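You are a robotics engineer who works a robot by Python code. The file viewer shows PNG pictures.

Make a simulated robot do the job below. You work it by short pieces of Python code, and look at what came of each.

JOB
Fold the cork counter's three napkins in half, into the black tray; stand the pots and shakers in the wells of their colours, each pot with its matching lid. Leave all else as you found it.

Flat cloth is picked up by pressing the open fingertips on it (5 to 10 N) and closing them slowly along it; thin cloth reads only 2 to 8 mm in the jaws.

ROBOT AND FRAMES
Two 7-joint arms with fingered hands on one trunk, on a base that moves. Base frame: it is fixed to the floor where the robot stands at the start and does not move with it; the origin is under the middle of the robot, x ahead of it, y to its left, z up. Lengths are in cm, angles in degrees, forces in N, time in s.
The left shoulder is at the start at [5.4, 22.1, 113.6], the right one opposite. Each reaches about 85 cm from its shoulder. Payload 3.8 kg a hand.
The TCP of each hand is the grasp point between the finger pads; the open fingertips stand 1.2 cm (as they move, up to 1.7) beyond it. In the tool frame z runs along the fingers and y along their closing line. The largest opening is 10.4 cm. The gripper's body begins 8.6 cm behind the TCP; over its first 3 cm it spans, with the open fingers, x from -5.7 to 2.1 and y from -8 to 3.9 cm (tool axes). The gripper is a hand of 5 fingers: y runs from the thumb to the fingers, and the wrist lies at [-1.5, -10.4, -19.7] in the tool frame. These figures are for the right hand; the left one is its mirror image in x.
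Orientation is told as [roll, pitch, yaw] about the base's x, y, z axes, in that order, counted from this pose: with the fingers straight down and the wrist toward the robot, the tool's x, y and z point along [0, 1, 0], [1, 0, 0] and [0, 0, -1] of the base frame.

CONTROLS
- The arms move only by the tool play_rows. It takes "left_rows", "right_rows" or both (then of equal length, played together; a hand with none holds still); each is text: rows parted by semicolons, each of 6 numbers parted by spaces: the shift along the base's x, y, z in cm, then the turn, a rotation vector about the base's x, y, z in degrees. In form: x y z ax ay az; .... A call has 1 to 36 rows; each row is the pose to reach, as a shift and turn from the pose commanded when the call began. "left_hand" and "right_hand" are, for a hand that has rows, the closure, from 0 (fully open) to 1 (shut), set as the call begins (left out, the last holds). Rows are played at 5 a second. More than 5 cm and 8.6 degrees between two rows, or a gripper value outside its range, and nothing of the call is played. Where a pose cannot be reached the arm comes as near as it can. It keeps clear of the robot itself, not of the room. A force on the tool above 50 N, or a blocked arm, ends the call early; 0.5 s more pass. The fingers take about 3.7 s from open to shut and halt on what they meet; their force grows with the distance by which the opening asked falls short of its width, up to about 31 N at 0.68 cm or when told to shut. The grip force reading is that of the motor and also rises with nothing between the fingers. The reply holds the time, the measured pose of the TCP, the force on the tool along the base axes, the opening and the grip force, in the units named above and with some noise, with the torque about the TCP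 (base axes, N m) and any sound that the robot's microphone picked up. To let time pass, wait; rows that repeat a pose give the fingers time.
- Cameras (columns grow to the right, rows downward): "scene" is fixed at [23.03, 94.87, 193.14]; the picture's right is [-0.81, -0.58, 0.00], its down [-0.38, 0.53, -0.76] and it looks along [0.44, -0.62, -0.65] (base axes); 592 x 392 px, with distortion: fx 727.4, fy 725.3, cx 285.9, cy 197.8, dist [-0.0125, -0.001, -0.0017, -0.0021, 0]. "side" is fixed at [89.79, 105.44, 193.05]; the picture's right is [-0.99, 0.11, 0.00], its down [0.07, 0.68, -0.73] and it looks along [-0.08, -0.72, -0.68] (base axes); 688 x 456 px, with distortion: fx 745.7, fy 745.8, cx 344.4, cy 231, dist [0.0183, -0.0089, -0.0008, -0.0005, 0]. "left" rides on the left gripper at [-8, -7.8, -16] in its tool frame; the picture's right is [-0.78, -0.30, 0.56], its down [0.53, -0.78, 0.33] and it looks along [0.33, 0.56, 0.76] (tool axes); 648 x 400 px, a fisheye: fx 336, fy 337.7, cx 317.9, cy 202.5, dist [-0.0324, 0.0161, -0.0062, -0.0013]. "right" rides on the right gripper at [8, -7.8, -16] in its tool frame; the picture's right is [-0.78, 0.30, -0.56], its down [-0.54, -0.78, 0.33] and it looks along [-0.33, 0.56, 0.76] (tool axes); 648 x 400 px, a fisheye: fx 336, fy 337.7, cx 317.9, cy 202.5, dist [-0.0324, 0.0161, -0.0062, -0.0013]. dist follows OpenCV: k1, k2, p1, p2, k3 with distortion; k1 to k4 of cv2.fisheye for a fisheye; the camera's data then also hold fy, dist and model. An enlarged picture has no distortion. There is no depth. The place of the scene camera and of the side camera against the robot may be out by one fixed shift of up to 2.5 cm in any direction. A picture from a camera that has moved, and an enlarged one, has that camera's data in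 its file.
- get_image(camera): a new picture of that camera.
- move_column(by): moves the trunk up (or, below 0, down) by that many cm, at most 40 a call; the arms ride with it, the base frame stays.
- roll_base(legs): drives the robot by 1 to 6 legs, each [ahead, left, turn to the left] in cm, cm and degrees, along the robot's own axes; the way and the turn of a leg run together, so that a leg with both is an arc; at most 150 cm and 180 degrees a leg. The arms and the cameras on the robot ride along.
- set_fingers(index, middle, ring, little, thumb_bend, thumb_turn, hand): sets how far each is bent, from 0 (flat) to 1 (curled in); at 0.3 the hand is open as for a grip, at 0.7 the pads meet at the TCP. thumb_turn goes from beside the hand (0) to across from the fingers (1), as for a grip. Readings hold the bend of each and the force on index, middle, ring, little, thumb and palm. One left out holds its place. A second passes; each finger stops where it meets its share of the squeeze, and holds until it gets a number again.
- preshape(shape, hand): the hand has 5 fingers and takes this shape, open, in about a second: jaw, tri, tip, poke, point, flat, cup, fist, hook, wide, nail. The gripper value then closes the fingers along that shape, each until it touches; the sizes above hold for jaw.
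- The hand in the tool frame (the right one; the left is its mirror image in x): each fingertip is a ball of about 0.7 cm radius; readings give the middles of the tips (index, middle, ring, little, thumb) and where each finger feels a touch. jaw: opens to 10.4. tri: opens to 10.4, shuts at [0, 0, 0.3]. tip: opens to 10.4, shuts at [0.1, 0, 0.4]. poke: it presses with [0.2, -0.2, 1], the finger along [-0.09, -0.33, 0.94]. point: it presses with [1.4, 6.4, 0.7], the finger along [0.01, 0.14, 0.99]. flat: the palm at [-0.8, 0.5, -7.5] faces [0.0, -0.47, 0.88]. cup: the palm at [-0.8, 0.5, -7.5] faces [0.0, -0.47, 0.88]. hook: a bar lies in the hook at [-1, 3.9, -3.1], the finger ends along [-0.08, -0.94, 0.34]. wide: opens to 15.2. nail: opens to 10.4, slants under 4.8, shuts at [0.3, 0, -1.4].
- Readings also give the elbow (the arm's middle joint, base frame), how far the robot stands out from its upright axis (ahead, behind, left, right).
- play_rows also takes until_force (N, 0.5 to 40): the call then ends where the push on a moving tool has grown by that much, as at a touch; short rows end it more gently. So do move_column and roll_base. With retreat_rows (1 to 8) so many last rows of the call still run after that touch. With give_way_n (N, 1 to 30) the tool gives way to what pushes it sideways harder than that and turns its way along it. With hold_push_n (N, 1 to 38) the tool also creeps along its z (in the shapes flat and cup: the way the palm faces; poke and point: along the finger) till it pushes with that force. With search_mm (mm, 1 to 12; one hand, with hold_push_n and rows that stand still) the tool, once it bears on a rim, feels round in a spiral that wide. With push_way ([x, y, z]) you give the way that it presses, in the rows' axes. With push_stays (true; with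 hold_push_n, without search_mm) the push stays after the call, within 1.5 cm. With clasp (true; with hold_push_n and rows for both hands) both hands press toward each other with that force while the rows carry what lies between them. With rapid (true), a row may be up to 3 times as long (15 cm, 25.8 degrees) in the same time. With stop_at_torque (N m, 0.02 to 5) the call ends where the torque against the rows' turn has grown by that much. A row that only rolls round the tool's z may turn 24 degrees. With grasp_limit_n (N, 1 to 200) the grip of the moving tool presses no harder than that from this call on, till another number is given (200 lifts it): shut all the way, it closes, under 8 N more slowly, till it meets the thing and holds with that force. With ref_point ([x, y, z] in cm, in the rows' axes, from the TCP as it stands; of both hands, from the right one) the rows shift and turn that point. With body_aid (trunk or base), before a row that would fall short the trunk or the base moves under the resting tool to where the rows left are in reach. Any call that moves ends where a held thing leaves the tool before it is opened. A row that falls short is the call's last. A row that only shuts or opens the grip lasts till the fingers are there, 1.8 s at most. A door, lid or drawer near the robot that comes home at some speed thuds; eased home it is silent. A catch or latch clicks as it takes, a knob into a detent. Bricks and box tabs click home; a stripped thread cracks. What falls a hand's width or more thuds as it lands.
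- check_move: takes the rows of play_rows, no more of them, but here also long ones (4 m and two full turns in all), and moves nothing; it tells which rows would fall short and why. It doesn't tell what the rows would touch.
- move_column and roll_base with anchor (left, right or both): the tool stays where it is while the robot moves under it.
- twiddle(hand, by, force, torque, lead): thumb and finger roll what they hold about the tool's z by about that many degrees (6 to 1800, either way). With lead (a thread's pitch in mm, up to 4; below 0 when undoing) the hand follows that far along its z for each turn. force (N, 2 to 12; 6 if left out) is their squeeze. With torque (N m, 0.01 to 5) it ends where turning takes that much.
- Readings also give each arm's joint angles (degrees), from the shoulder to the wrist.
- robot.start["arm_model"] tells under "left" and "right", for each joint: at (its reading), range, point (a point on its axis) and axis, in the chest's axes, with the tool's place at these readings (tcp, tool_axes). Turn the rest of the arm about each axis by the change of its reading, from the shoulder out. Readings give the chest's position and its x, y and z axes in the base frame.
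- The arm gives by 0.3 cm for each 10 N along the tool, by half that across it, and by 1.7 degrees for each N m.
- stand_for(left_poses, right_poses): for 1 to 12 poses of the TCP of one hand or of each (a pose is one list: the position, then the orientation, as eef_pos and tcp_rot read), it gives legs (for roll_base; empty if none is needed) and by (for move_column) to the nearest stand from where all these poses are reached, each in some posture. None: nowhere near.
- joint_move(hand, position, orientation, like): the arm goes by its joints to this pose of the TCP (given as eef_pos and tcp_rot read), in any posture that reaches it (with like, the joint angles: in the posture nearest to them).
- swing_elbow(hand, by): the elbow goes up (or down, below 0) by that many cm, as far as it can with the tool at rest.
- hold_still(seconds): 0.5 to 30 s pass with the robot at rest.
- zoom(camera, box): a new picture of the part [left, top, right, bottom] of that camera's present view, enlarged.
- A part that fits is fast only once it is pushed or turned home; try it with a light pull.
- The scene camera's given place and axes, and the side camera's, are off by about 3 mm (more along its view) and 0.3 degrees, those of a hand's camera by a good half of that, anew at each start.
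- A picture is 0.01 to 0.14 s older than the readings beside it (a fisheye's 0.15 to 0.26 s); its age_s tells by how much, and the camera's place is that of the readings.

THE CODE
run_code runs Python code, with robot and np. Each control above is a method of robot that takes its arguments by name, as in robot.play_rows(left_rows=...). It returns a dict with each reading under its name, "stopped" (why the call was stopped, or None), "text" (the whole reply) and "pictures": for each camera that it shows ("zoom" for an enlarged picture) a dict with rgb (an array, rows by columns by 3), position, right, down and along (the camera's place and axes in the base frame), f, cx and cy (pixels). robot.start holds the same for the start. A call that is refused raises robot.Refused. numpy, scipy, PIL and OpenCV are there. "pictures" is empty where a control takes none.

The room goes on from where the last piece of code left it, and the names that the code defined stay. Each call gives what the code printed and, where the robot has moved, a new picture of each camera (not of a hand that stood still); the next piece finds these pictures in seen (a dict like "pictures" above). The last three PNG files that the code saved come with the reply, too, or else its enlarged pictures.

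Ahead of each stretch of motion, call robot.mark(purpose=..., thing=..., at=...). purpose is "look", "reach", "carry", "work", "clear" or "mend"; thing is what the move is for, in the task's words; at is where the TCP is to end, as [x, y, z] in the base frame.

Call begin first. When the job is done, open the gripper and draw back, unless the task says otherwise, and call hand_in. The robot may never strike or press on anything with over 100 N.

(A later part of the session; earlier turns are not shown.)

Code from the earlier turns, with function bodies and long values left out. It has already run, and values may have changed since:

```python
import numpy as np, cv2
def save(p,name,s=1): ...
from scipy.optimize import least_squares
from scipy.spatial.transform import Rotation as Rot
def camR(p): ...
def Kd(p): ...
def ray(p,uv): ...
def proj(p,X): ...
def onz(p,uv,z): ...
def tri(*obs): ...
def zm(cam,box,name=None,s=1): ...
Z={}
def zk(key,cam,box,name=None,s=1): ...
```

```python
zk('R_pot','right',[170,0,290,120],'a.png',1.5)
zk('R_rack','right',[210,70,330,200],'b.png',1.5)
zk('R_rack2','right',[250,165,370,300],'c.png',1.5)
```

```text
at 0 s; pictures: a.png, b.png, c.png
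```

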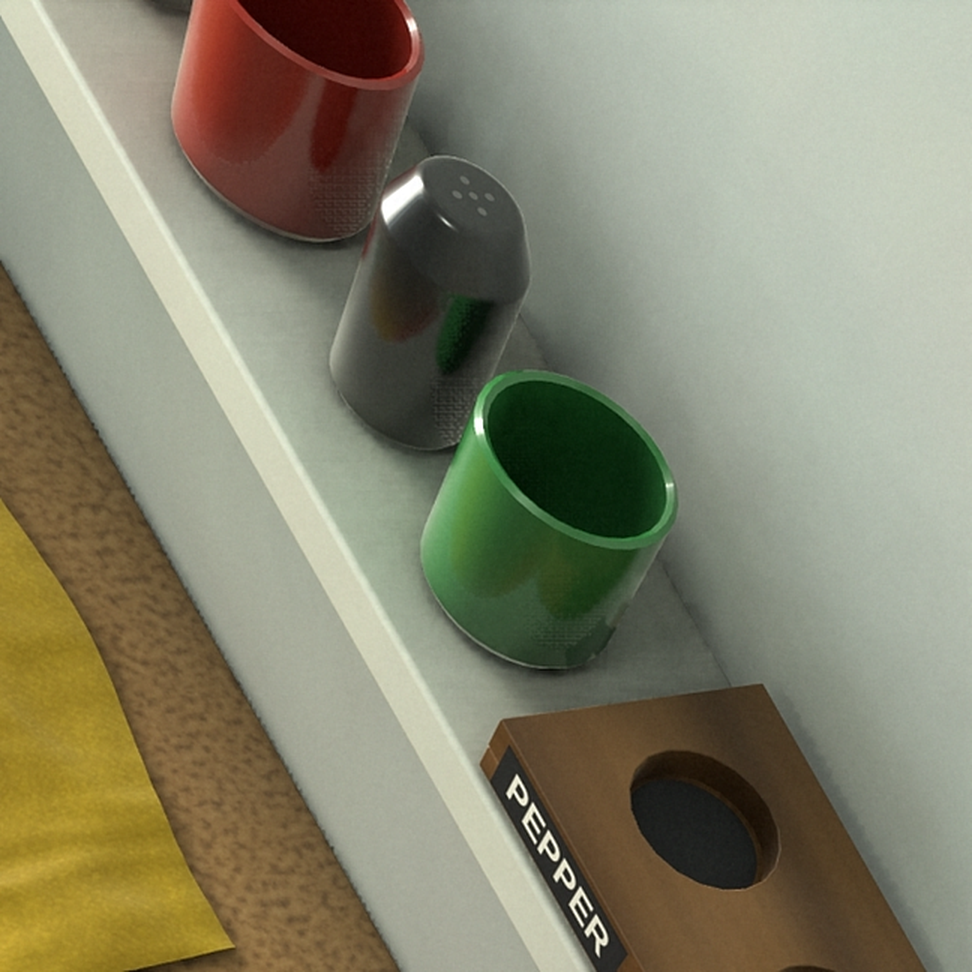

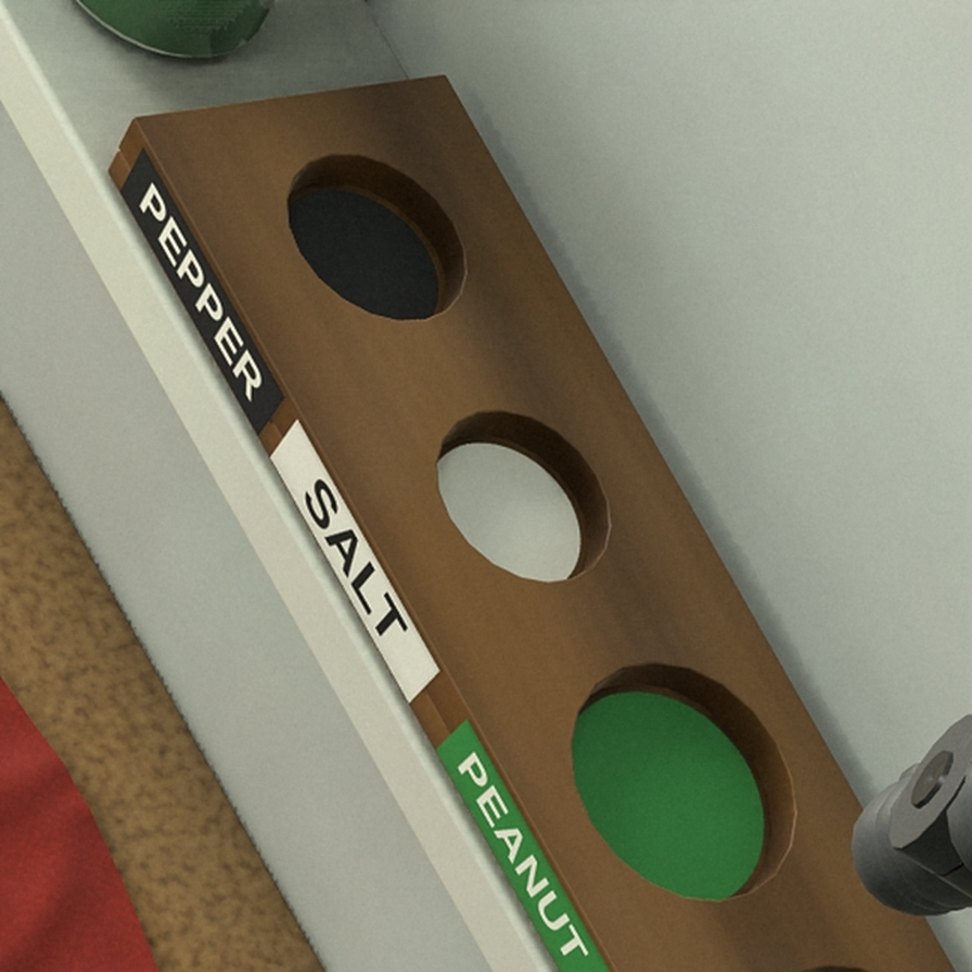

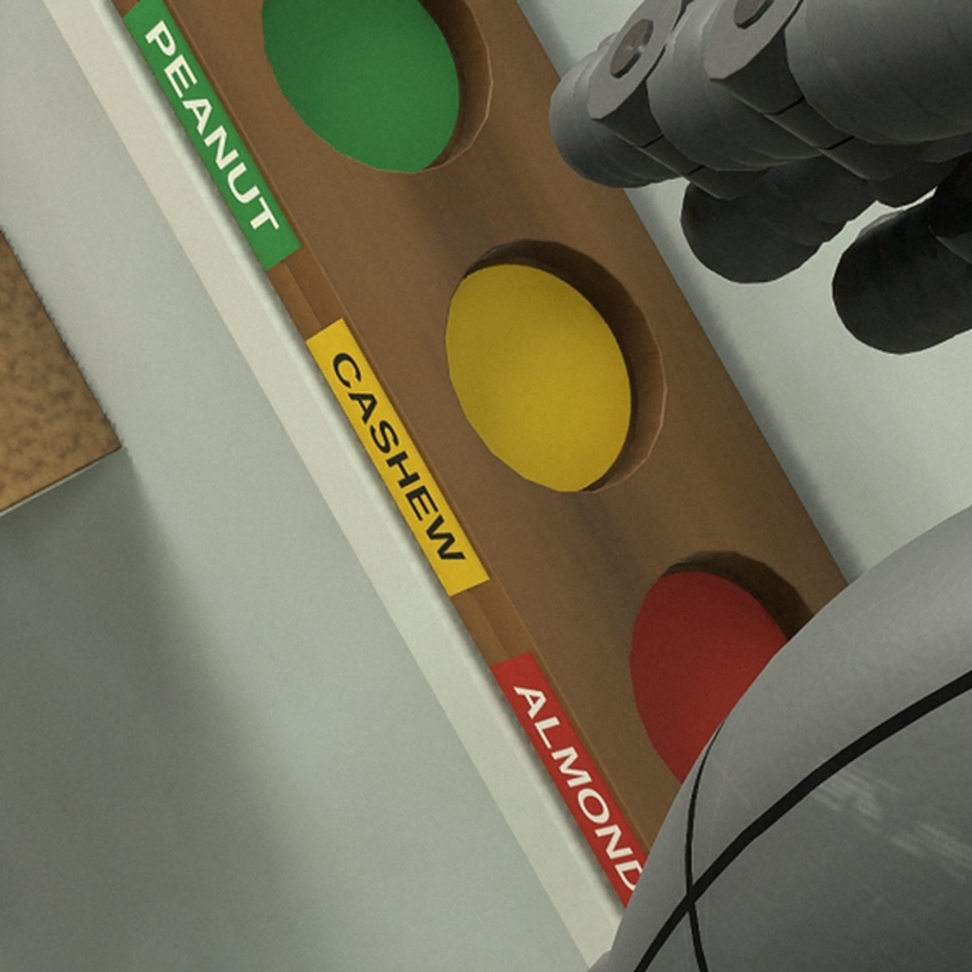

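```python
zk('L_lid','left',[205,10,325,110],'a.png',1.5)
zk('L_pot','left',[320,0,460,100],'b.png',1.5)
zk('L_tray','left',[175,100,285,190],'c.png',1.5)
```

```text
at 0 s; pictures: a.png, b.png, c.png
```

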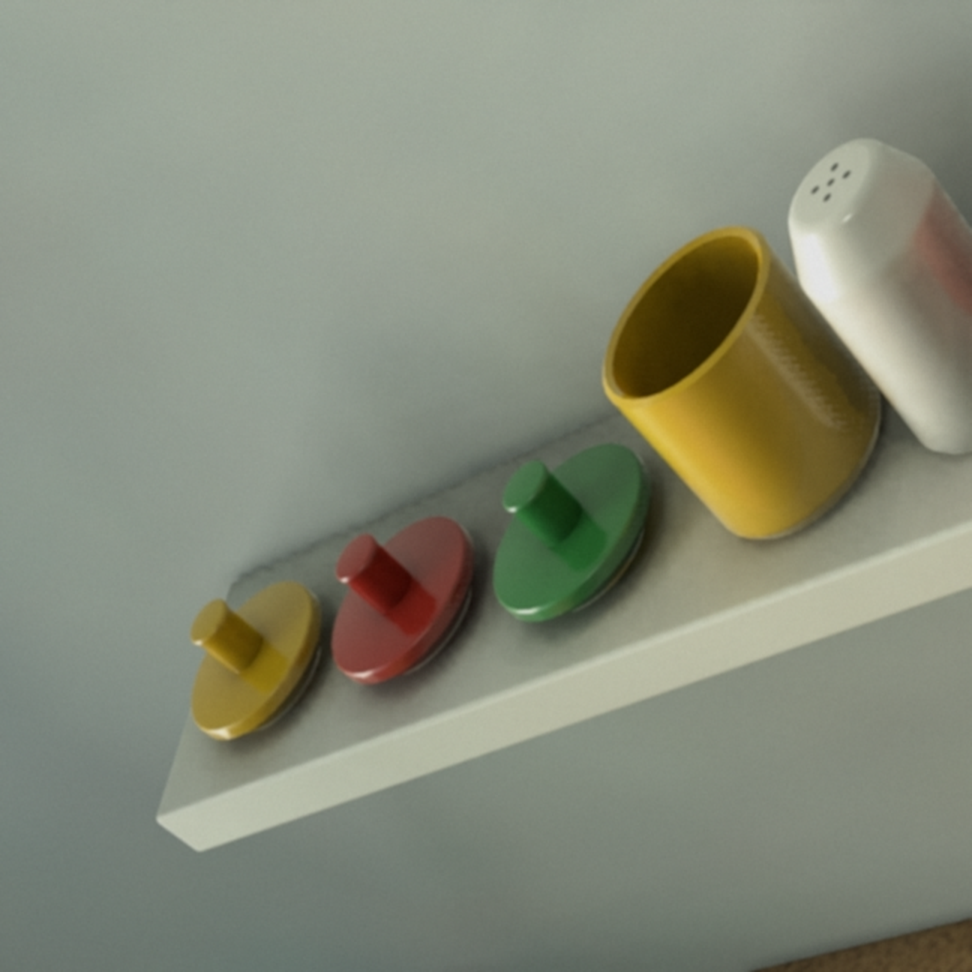

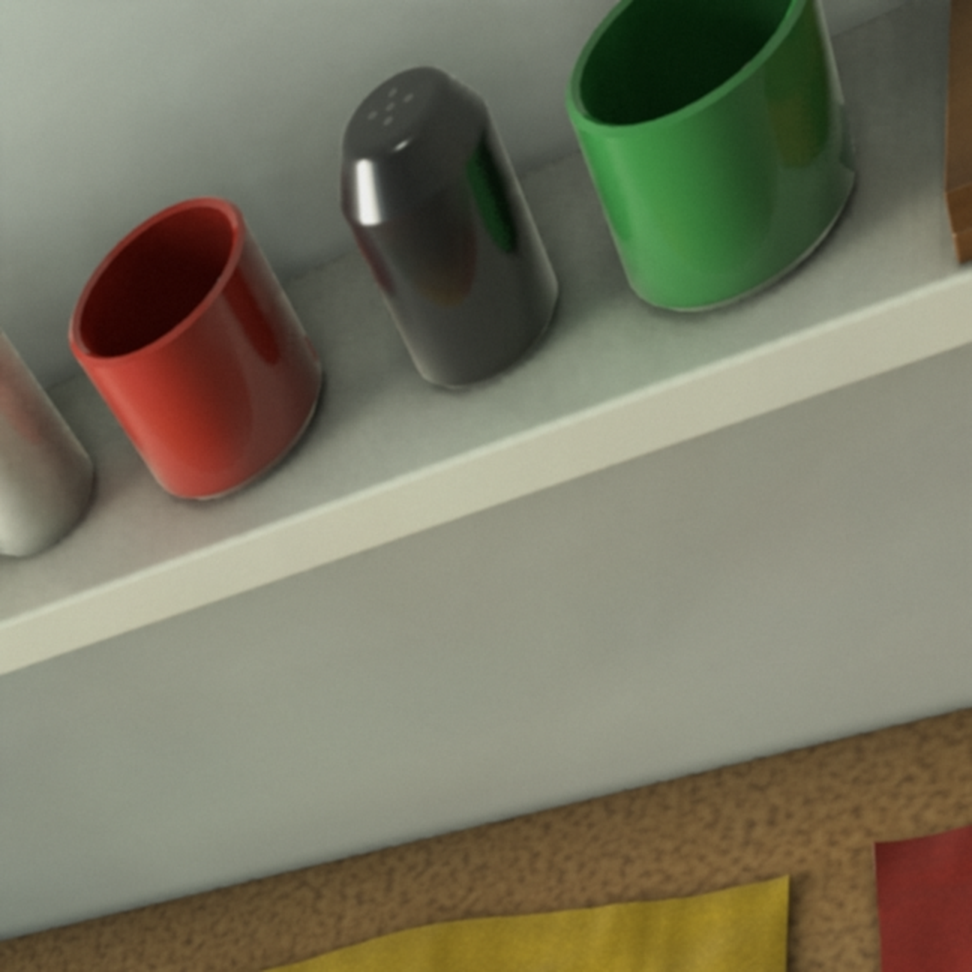

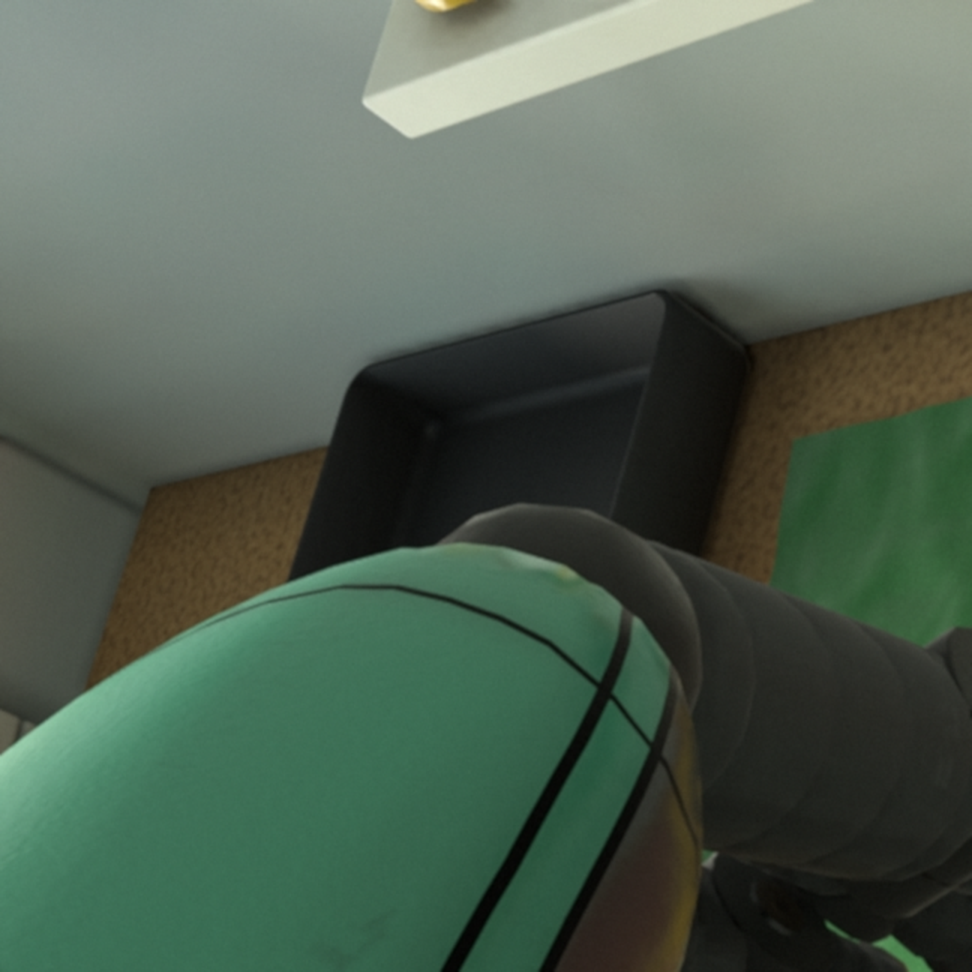

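```python
zk('sc_red','scene',[280,240,480,392],'a.png',2)
zk('sc_grn','scene',[0,275,200,392],'b.png',2)
zk('sd_red','side',[310,210,510,380],'c.png',2)
```

```text
at 0 s; pictures: a.png, b.png, c.png
```

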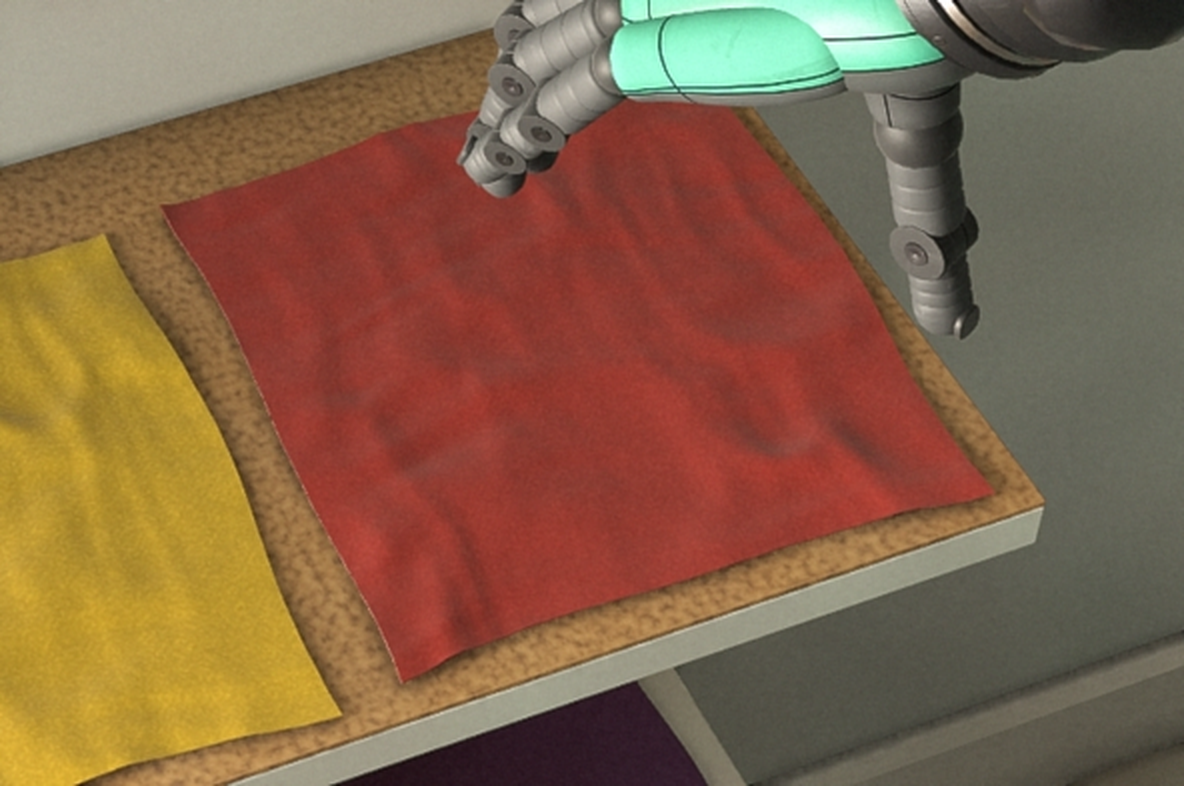

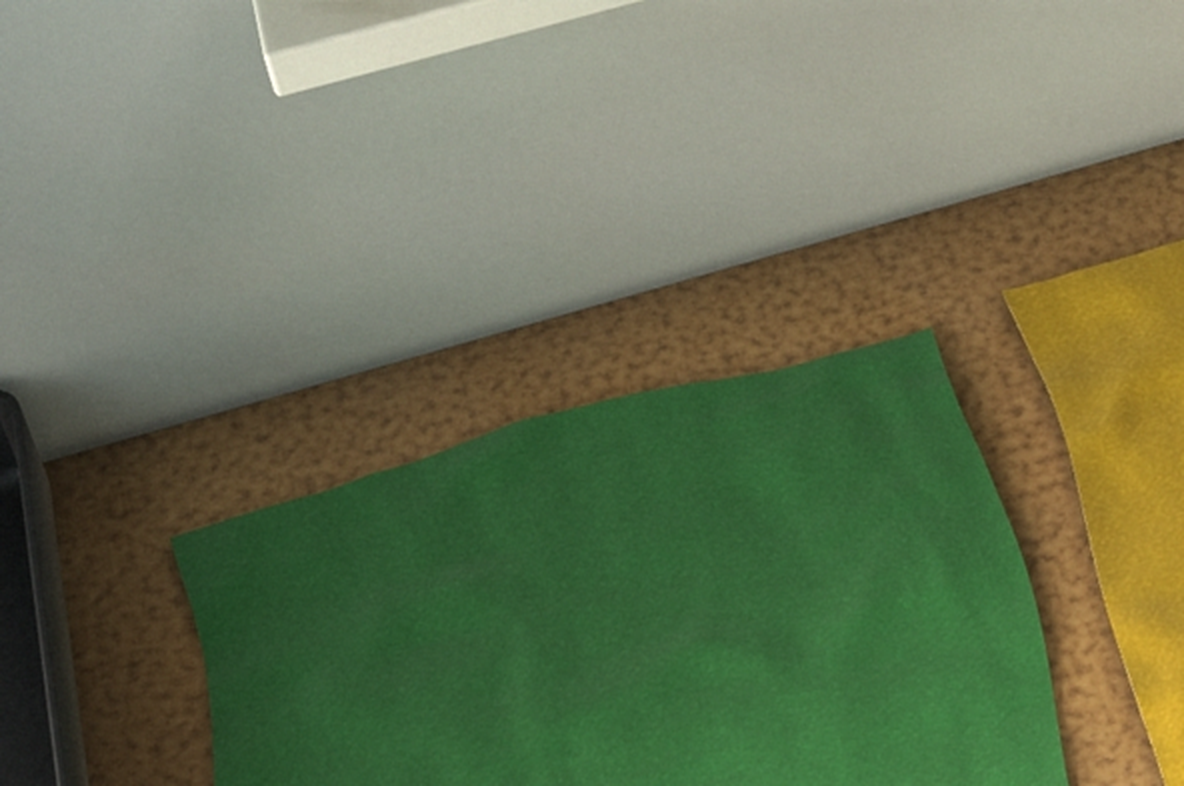

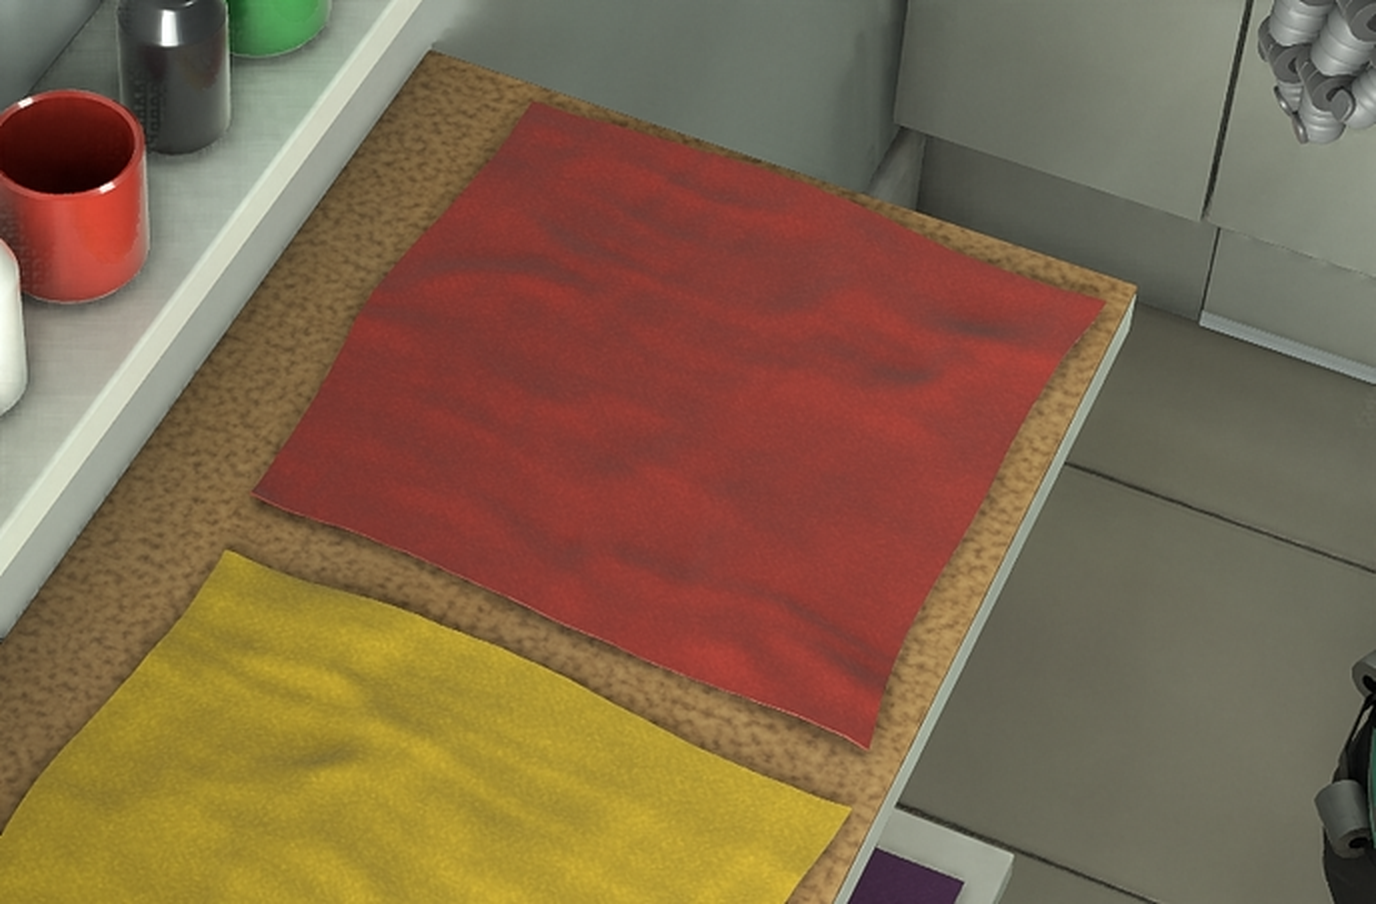

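```python
zk('L_red','left',[440,60,630,250],'a.png',1.5)
zk('L_yel','left',[300,85,470,250],'b.png',1.5)
zk('R_red','right',[50,110,270,320],'c.png',1.5)
```

```text
at 0 s; pictures: a.png, b.png, c.png
```

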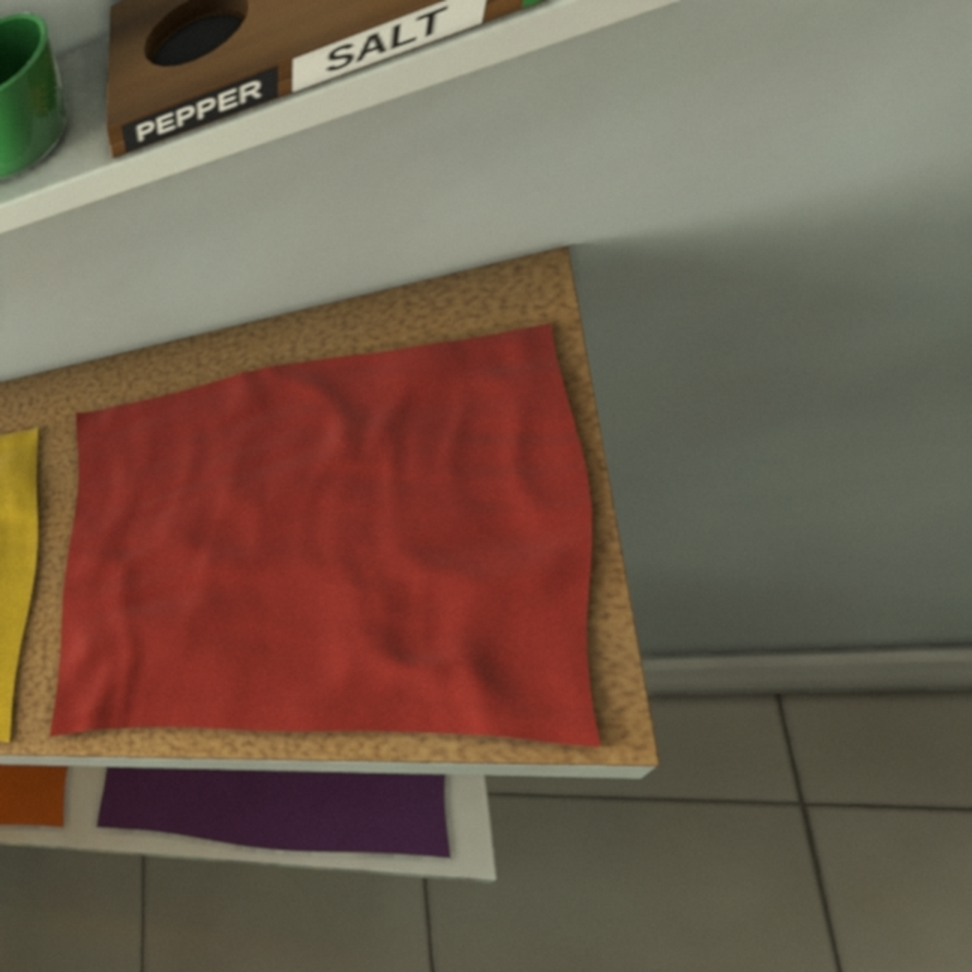

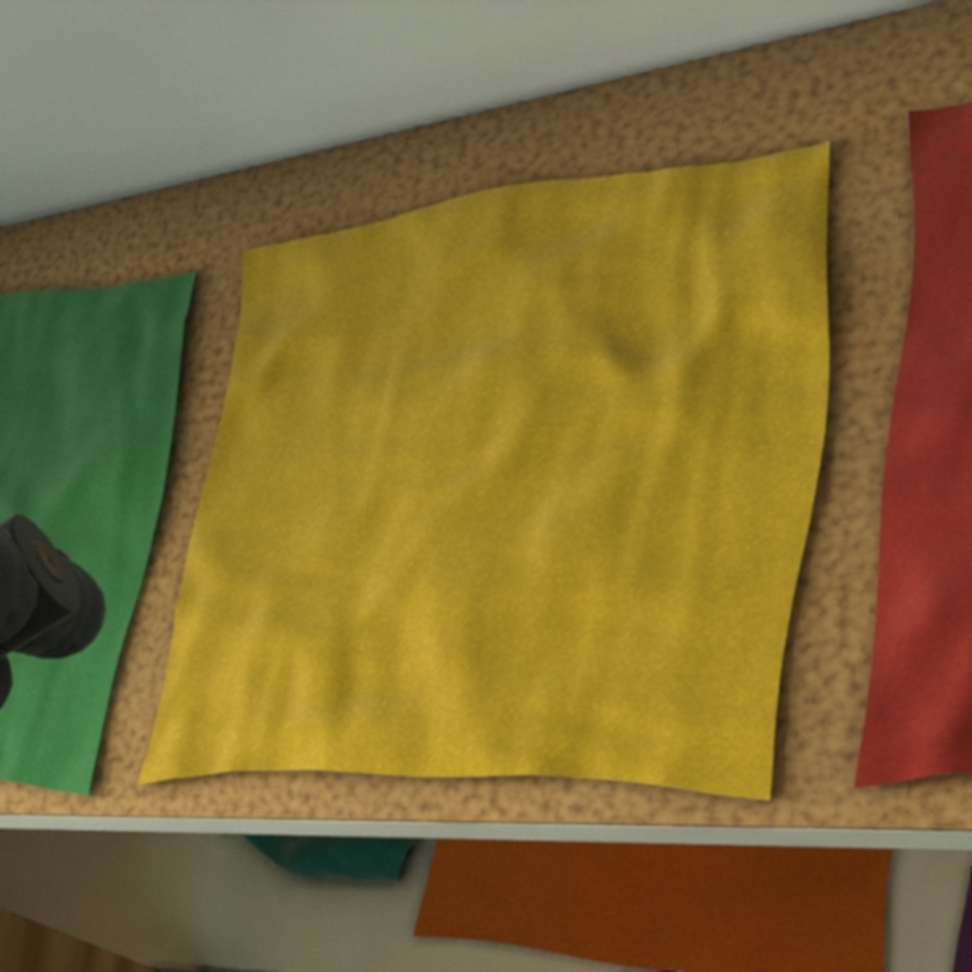

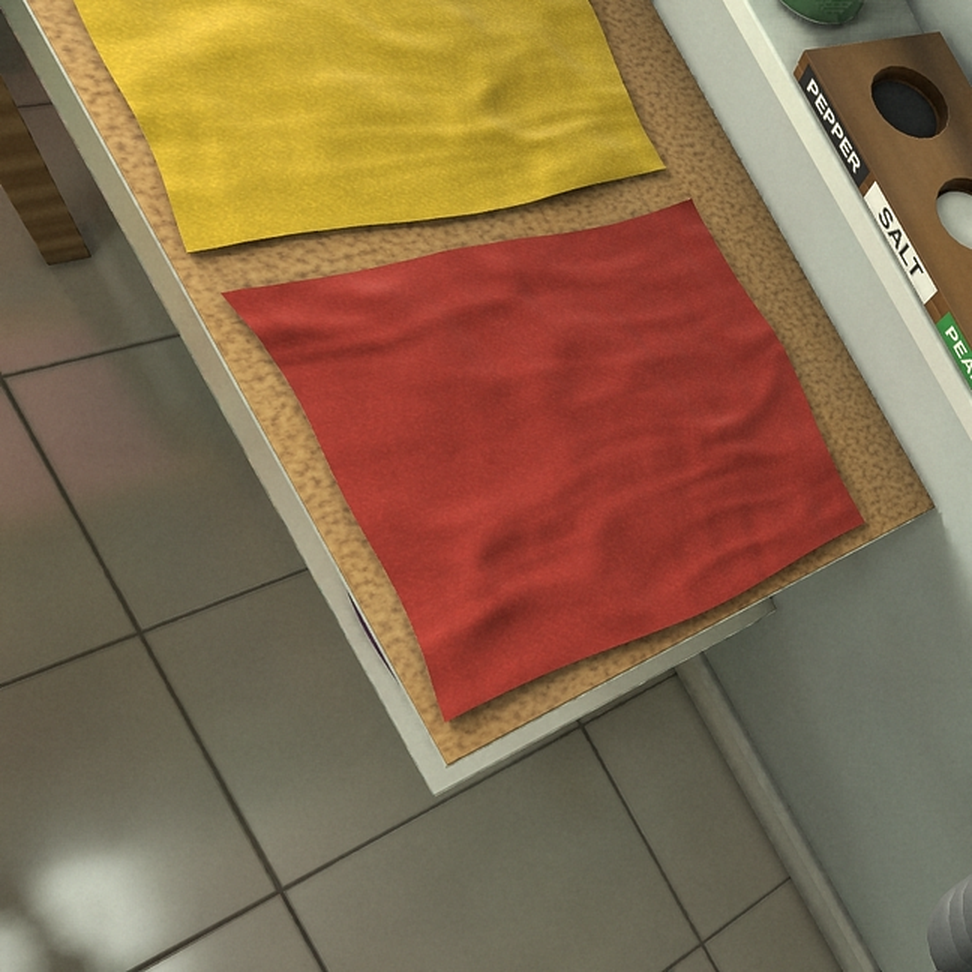

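```python
zk('R_yel','right',[0,0,200,190],'a.png',1.5)
zk('L_floor','left',[150,190,420,400],'b.png',1.5)
zk('sd_floor','side',[380,200,688,456],'c.png',2)
```

```text
at 0 s; pictures: a.png, b.png, c.png
```

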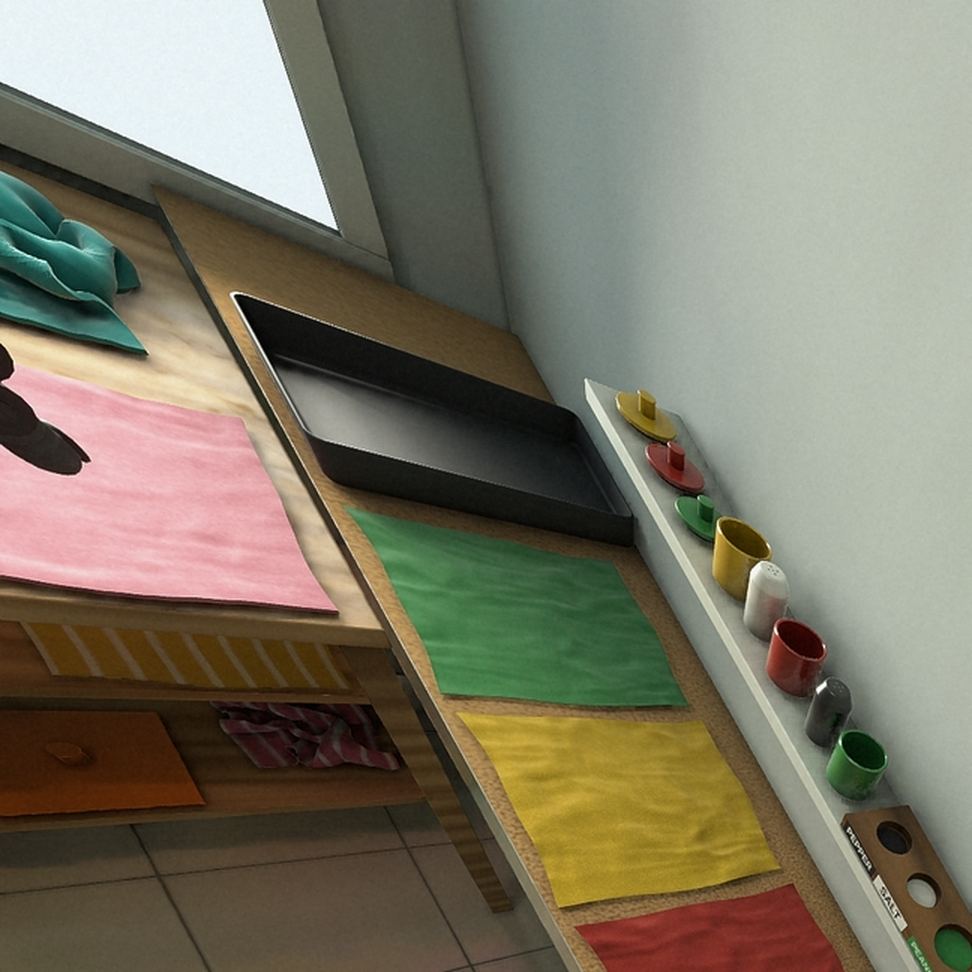

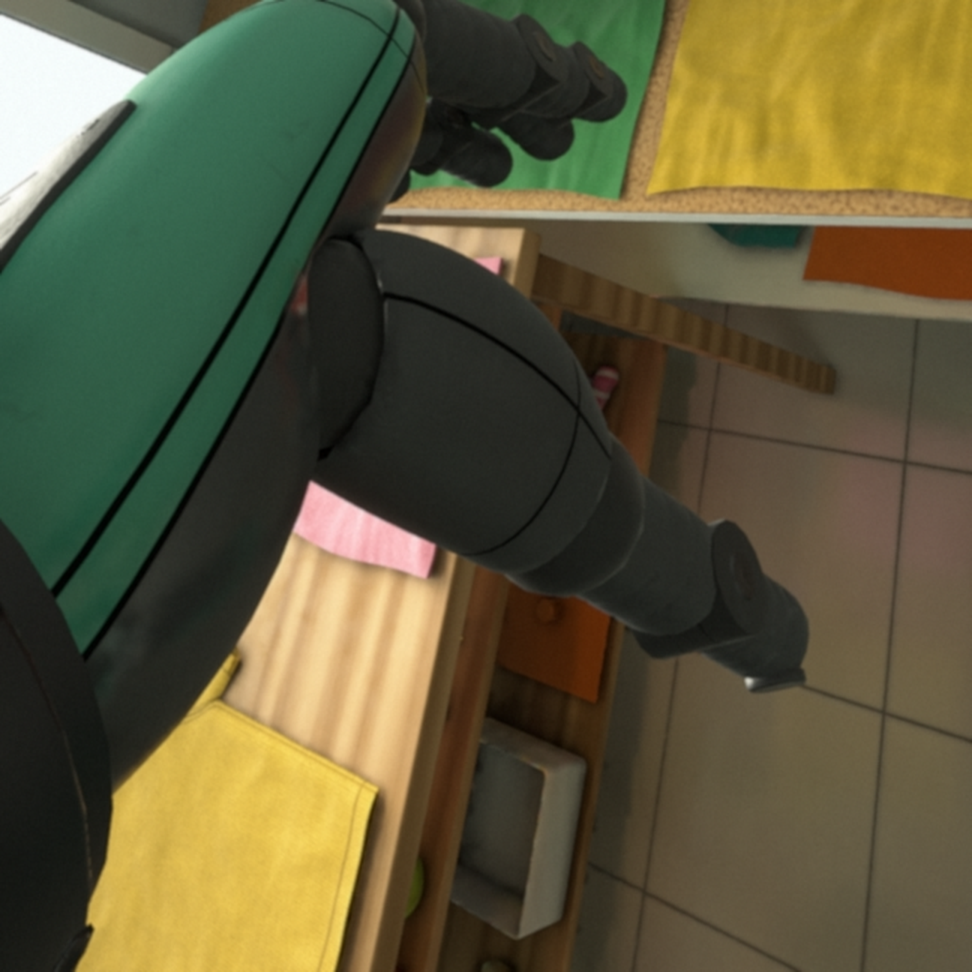

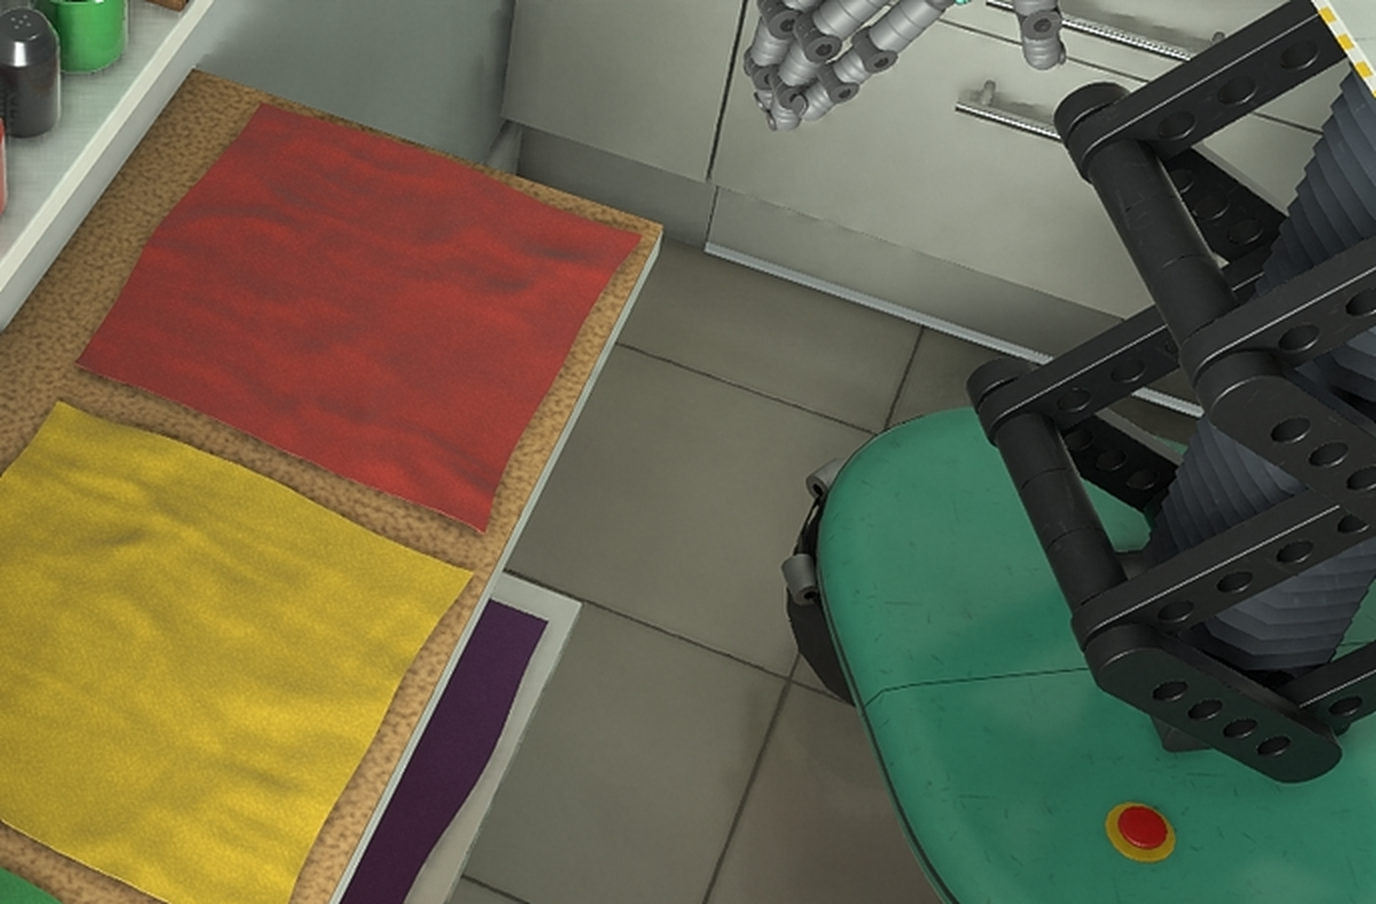

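```python
OBS={
'sc_rackL':(2,dict(rackBL=(72,290),rackFL=(237,525),rackFLb=(234,593),sTL=(555,450),sTR=(819,382),sBL=(551,509),sBR=(815,441))),
'sc_rackR':(2,dict(rackBR=(826,138),rackFR=(1035,345),cTL=(457,502),cTR=(705,437),cBL=(448,558),cBR=(695,494))),
'sd_rack':(2,dict(rackBR=(837,43),rackFR=(1086,109),rackBL=(285,716),rackFL=(566,803),rackFLb=(566,856),sTL=(682,655),sBL=(682,700),sTR=(774,533),sBR=(773,577),cTL=(901,362),cBL=(899,406),cTR=(982,256),cBR=(980,298))),
'R_pot':(1.5,dict(pepper=(474,196),rackFL=(502,720),rackBL=(763,685),yBR=(235,947))),
'R_rack':(1.5,dict(rackFL=(135,119),rackBL=(444,75),rackFLb=(108,172),sTL=(298,420),sBL=(271,456),sTR=(439,670),sBR=(410,702))),
'R_rack2':(1.5,dict(cTL=(342,318),cBL=(306,341),cTR=(489,578),cBR=(450,597),counterBR=(121,447))),
'sc_potR':(2,dict(pepper=(593,265.5))),
'sc_potL':(2,dict(salt=(599.5,183.5))),
'sc_lid':(2,dict(ylid=(291,337),rlid=(655,246),glid=(1017,157),shFL=(104,655),shFLb=(122,723),shBL=(36,329))),
'sd_potR':(2,dict(pepper=(712,282),salt=(346.5,729),counterBR=(1152,402),rBR=(1326,490))),
'sd_potL':(2,dict(salt=(706,128.5),glid=(368.5,707),rBL=(1164,518),yBR=(1124,604))),
'sd_lid':(2,dict(rlid=(773,177),ylid=(566,439),shFL=(625,797),shFLb=(636,853),shBL=(213,603),yBL=(1159,579),gBR=(1113,683))),
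'L_lid':(1.5,dict(salt=(831,182),glid=(526,486),rlid=(356,557),ylid=(210,621),shFL=(157,819),shFLb=(199,851))),
'L_pot':(1.5,dict(pepper=(390,106),yBR=(790,876),rBL=(875,843))),
'L_tray':(1.5,dict(gBL=(793,439),counterBL=(151,488))),
'sc_red':(2,dict(rBL=(161,206),yBR=(106,234),rFR=(994,493),rFL=(401,682),yFR=(342,715),counterFR=(1044,505))),
'sc_grn':(2,dict(gBL=(172,538),gBR=(932,328),yBL=(1003,291))),
'sd_red':(2,dict(rBR=(532,101),rFR=(1106,301),rFL=(870,749),rBL=(251,494),yBR=(226,549),yFR=(851,808),counterFR=(1137,287),counterBR=(432,49))),
'L_red':(1.5,dict(rBL=(77,414),rBR=(552,323),rFR=(600,746),rFL=(52,735),counterFR=(657,764),counterBR=(568,247),sTL=(292,58),sBL=(293,92),rackFLb=(113,157))),
'L_yel':(1.5,dict(yBL=(244,250),yBR=(830,141),yFR=(771,800),yFL=(139,783),gBR=(196,271),gFR=(91,795),rFL=(855,787),rBL=(909,112))),
'R_red':(1.5,dict(yFR=(188,252),yBR=(666,168),rFL=(222,293),rBL=(692,198),rBR=(865,523),rFR=(447,722),counterFR=(447,765),counterBR=(934,508))),
'R_yel':(1.5,dict(gFL=(344,507),gFR=(442,693),gBR=(687,705),gBL=(611,560),yFL=(458,713),yBL=(704,720),counterBL=(516,335),salt=(773,571),ylid=(645,395),rlid=(675,446),glid=(705,499),shFL=(585,379))),
}
def und(uv,s): return (np.array(uv,float)+0.5)/s-0.5
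camof=lambda k:{'sc':'scene','sd':'side','L':'left','R':'right'}[k.split('_')[0]]
names=sorted({n for k,(s,o) in OBS.items() for n in o})
rays=[]
for k,(s,o) in OBS.items():
    for n,uv in o.items(): rays.append((camof(k),n,ray(Z[k],und(uv,s)),np.array(Z[k]['position']),k))
cnt={n:len({r[0] for r in rays if r[1]==n}) for n in names}
names=[n for n in names if cnt[n]>1]; rays=[r for r in rays if r[1] in names]
X0=[]
for n in names:
    A=np.zeros((3,3));b=np.zeros(3)
    for c,m,d,o,k in rays:
        if m==n: M=np.eye(3)-np.outer(d,d);A+=M;b+=M@o
    X0.append(np.linalg.solve(A,b))
cams=['scene','side','left','right']
def unpack(x):
    C={c:(x[6*i:6*i+3],x[6*i+3:6*i+6]) for i,c in enumerate(cams)}
    return C,x[24:27],dict(zip(names,x[27:].reshape(-1,3)))
def res(x,verbose=False):
    C,sh,P=unpack(x); r=[]
    for c,n,d,o,k in rays:
        t,w=C[c]; oo=o+t+(sh if c in('scene','side') else 0); dd=Rot.from_rotvec(np.radians(w)).apply(d)
        v=P[n]-oo; e=np.cross(dd,v/np.linalg.norm(v))/0.0005; r+=list(e)
        if verbose and np.linalg.norm(e)>2: print(k,n,np.linalg.norm(e))
    for c in cams:
        t,w=C[c]; r+=list(t/0.3)+list(w/0.3)
    r+=list(sh/1.5)
    # level things
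    r+=[(P['rackBL'][2]-P[k][2])/0.03 for k in ('rackBR','rackFL','rackFR')]
    r+=[(P['ylid'][2]-P[k][2])/0.03 for k in ('rlid','glid')]
    r+=[(P['counterBR'][2]-P[k][2])/0.05 for k in ('counterFR',)]
    r+=[(P['rackFLb'][2]-P['shFL'][2])/0.1]
    return np.array(r)
sol=least_squares(res,np.r_[np.zeros(27),np.ravel(X0)],loss='soft_l1')
C,sh,P=unpack(sol.x); res(sol.x,True); print(sol.cost); print(C,sh)
d=P['rackFR']-P['shFL']; d2=P['rackBR']-P['rackBL'];print(np.degrees(np.arctan2(-d[1],-d[0]))-90,np.degrees(np.arctan2(-d2[1],-d2[0]))-90)
d=P['counterBL']-P['counterBR'];print(np.degrees(np.arctan2(d[1],d[0]))-90)
d=P['shBL']-P['counterBR'];print(np.degrees(np.arctan2(d[1],d[0]))-90)
TH=np.degrees(np.arctan2(-d2[1],-d2[0]))-90
RW=Rot.from_euler('z',TH,degrees=True).as_matrix()
for n in names: print(n,P[n],P[n]@RW)
```

```text
L_red rBL 2.6052039221046175
L_red rFL 3.5032833659839655
L_yel gBR 2.2619169500302085
L_yel gFR 2.3228782937169106
R_red rBL 2.2947709202499866
R_red counterBR 2.126651853193492
R_yel gFR 2.803862644754011
R_yel gBR 5.495034873373122
R_yel yBL 5.046350118782282
R_yel ylid 2.2273805975040517
R_yel glid 2.824717857914142
R_yel shFL 2.3339049736422486
66.79804855414392
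{'scene': (array([ 0.04, -0.15, -0.05]), array([-0.2 , -0.06, -0.18])), 'side': (array([-0.05,  0.19,  0.  ]), array([ 0.05, -0.11,  0.06])), 'left': (array([-0.15,  0.13,  0.22]), array([ 0.41, -0.19,  0.13])), 'right': (array([ 0.17, -0.16, -0.14]), array([ 0.16, -0.03, -0.63]))} [-0.2   0.72 -1.99]
-32.61676606873229 -32.79215276542638
-32.70254108812472
-32.737178258440515
cBL [ 64.93 -12.67 101.89] [ 61.44  24.51 101.89]
cBR [ 61.79 -17.55 101.84] [ 61.45  18.71 101.84]
cTL [ 64.93 -12.67 103.33] [ 61.45  24.51 103.33]
cTR [ 61.82 -17.52 103.3 ] [ 61.46  18.75 103.3 ]
counterBL [139.44  87.46  78.42] [ 69.85 149.04  78.42]
counterBR [ 72.65 -16.56  77.92] [70.04 25.42 77.92]
counterFR [46.52  0.39 77.92] [38.89 25.52 77.92]
gBL [112.27  54.08  78.58] [ 65.09 106.27  78.58]
gBR [98.44 33.51 78.49] [64.6  81.48 78.49]
gFR [77.98 47.64 78.23] [39.76 82.28 78.23]
glid [ 98.86  33.59 104.49] [ 64.91  81.78 104.49]
pepper [ 84.95  11.88 107.97] [ 64.98  55.99 107.97]
rBL [82.53  7.98 78.67] [65.06 51.41 78.67]
rBR [ 68.87 -12.67  78.2 ] [64.76 26.65 78.2 ]
rFL [61.92 22.16 78.59] [40.05 52.17 78.59]
rFR [48.16  1.56 78.49] [39.64 27.39 78.49]
rackBL [ 83.     0.72 103.52] [ 69.38  45.56 103.52]
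rackBR [ 64.23 -28.42 103.52] [ 69.38  10.89 103.52]
rackFL [ 76.36   4.99 103.53] [ 61.49  45.55 103.53]
rackFLb [ 76.34   4.98 101.84] [ 61.48  45.53 101.84]
rackFR [ 57.59 -24.13 103.52] [ 61.48  10.9  103.52]
rlid [102.44  39.03 104.49] [ 64.97  88.29 104.49]
sBL [ 72.62  -0.71 101.89] [ 61.43  38.74 101.89]
sBR [ 69.5   -5.56 101.91] [ 61.44  32.97 101.91]
sTL [ 72.66  -0.72 103.38] [ 61.47  38.75 103.38]
sTR [ 69.52  -5.54 103.36] [ 61.44  32.99 103.36]
salt [ 92.14  22.93 107.98] [ 65.04  69.17 107.98]
shBL [112.42  45.29 101.81] [ 69.97  98.96 101.81]
shFL [105.02  49.98 101.8 ] [ 61.21  98.89 101.8 ]
shFLb [105.04  50.06 100.17] [ 61.19  98.97 100.17]
yBL [97.54 30.98 78.6 ] [65.22 78.87 78.6 ]
yBR [83.67 10.42 78.41] [64.69 54.07 78.41]
yFL [77.08 45.37 78.2 ] [40.23 79.88 78.2 ]
yFR [62.99 24.57 78.47] [39.64 54.77 78.47]
ylid [105.87  44.37 104.48] [ 64.97  94.64 104.48]
at 0 s; pictures: none, as the robot has not moved
```

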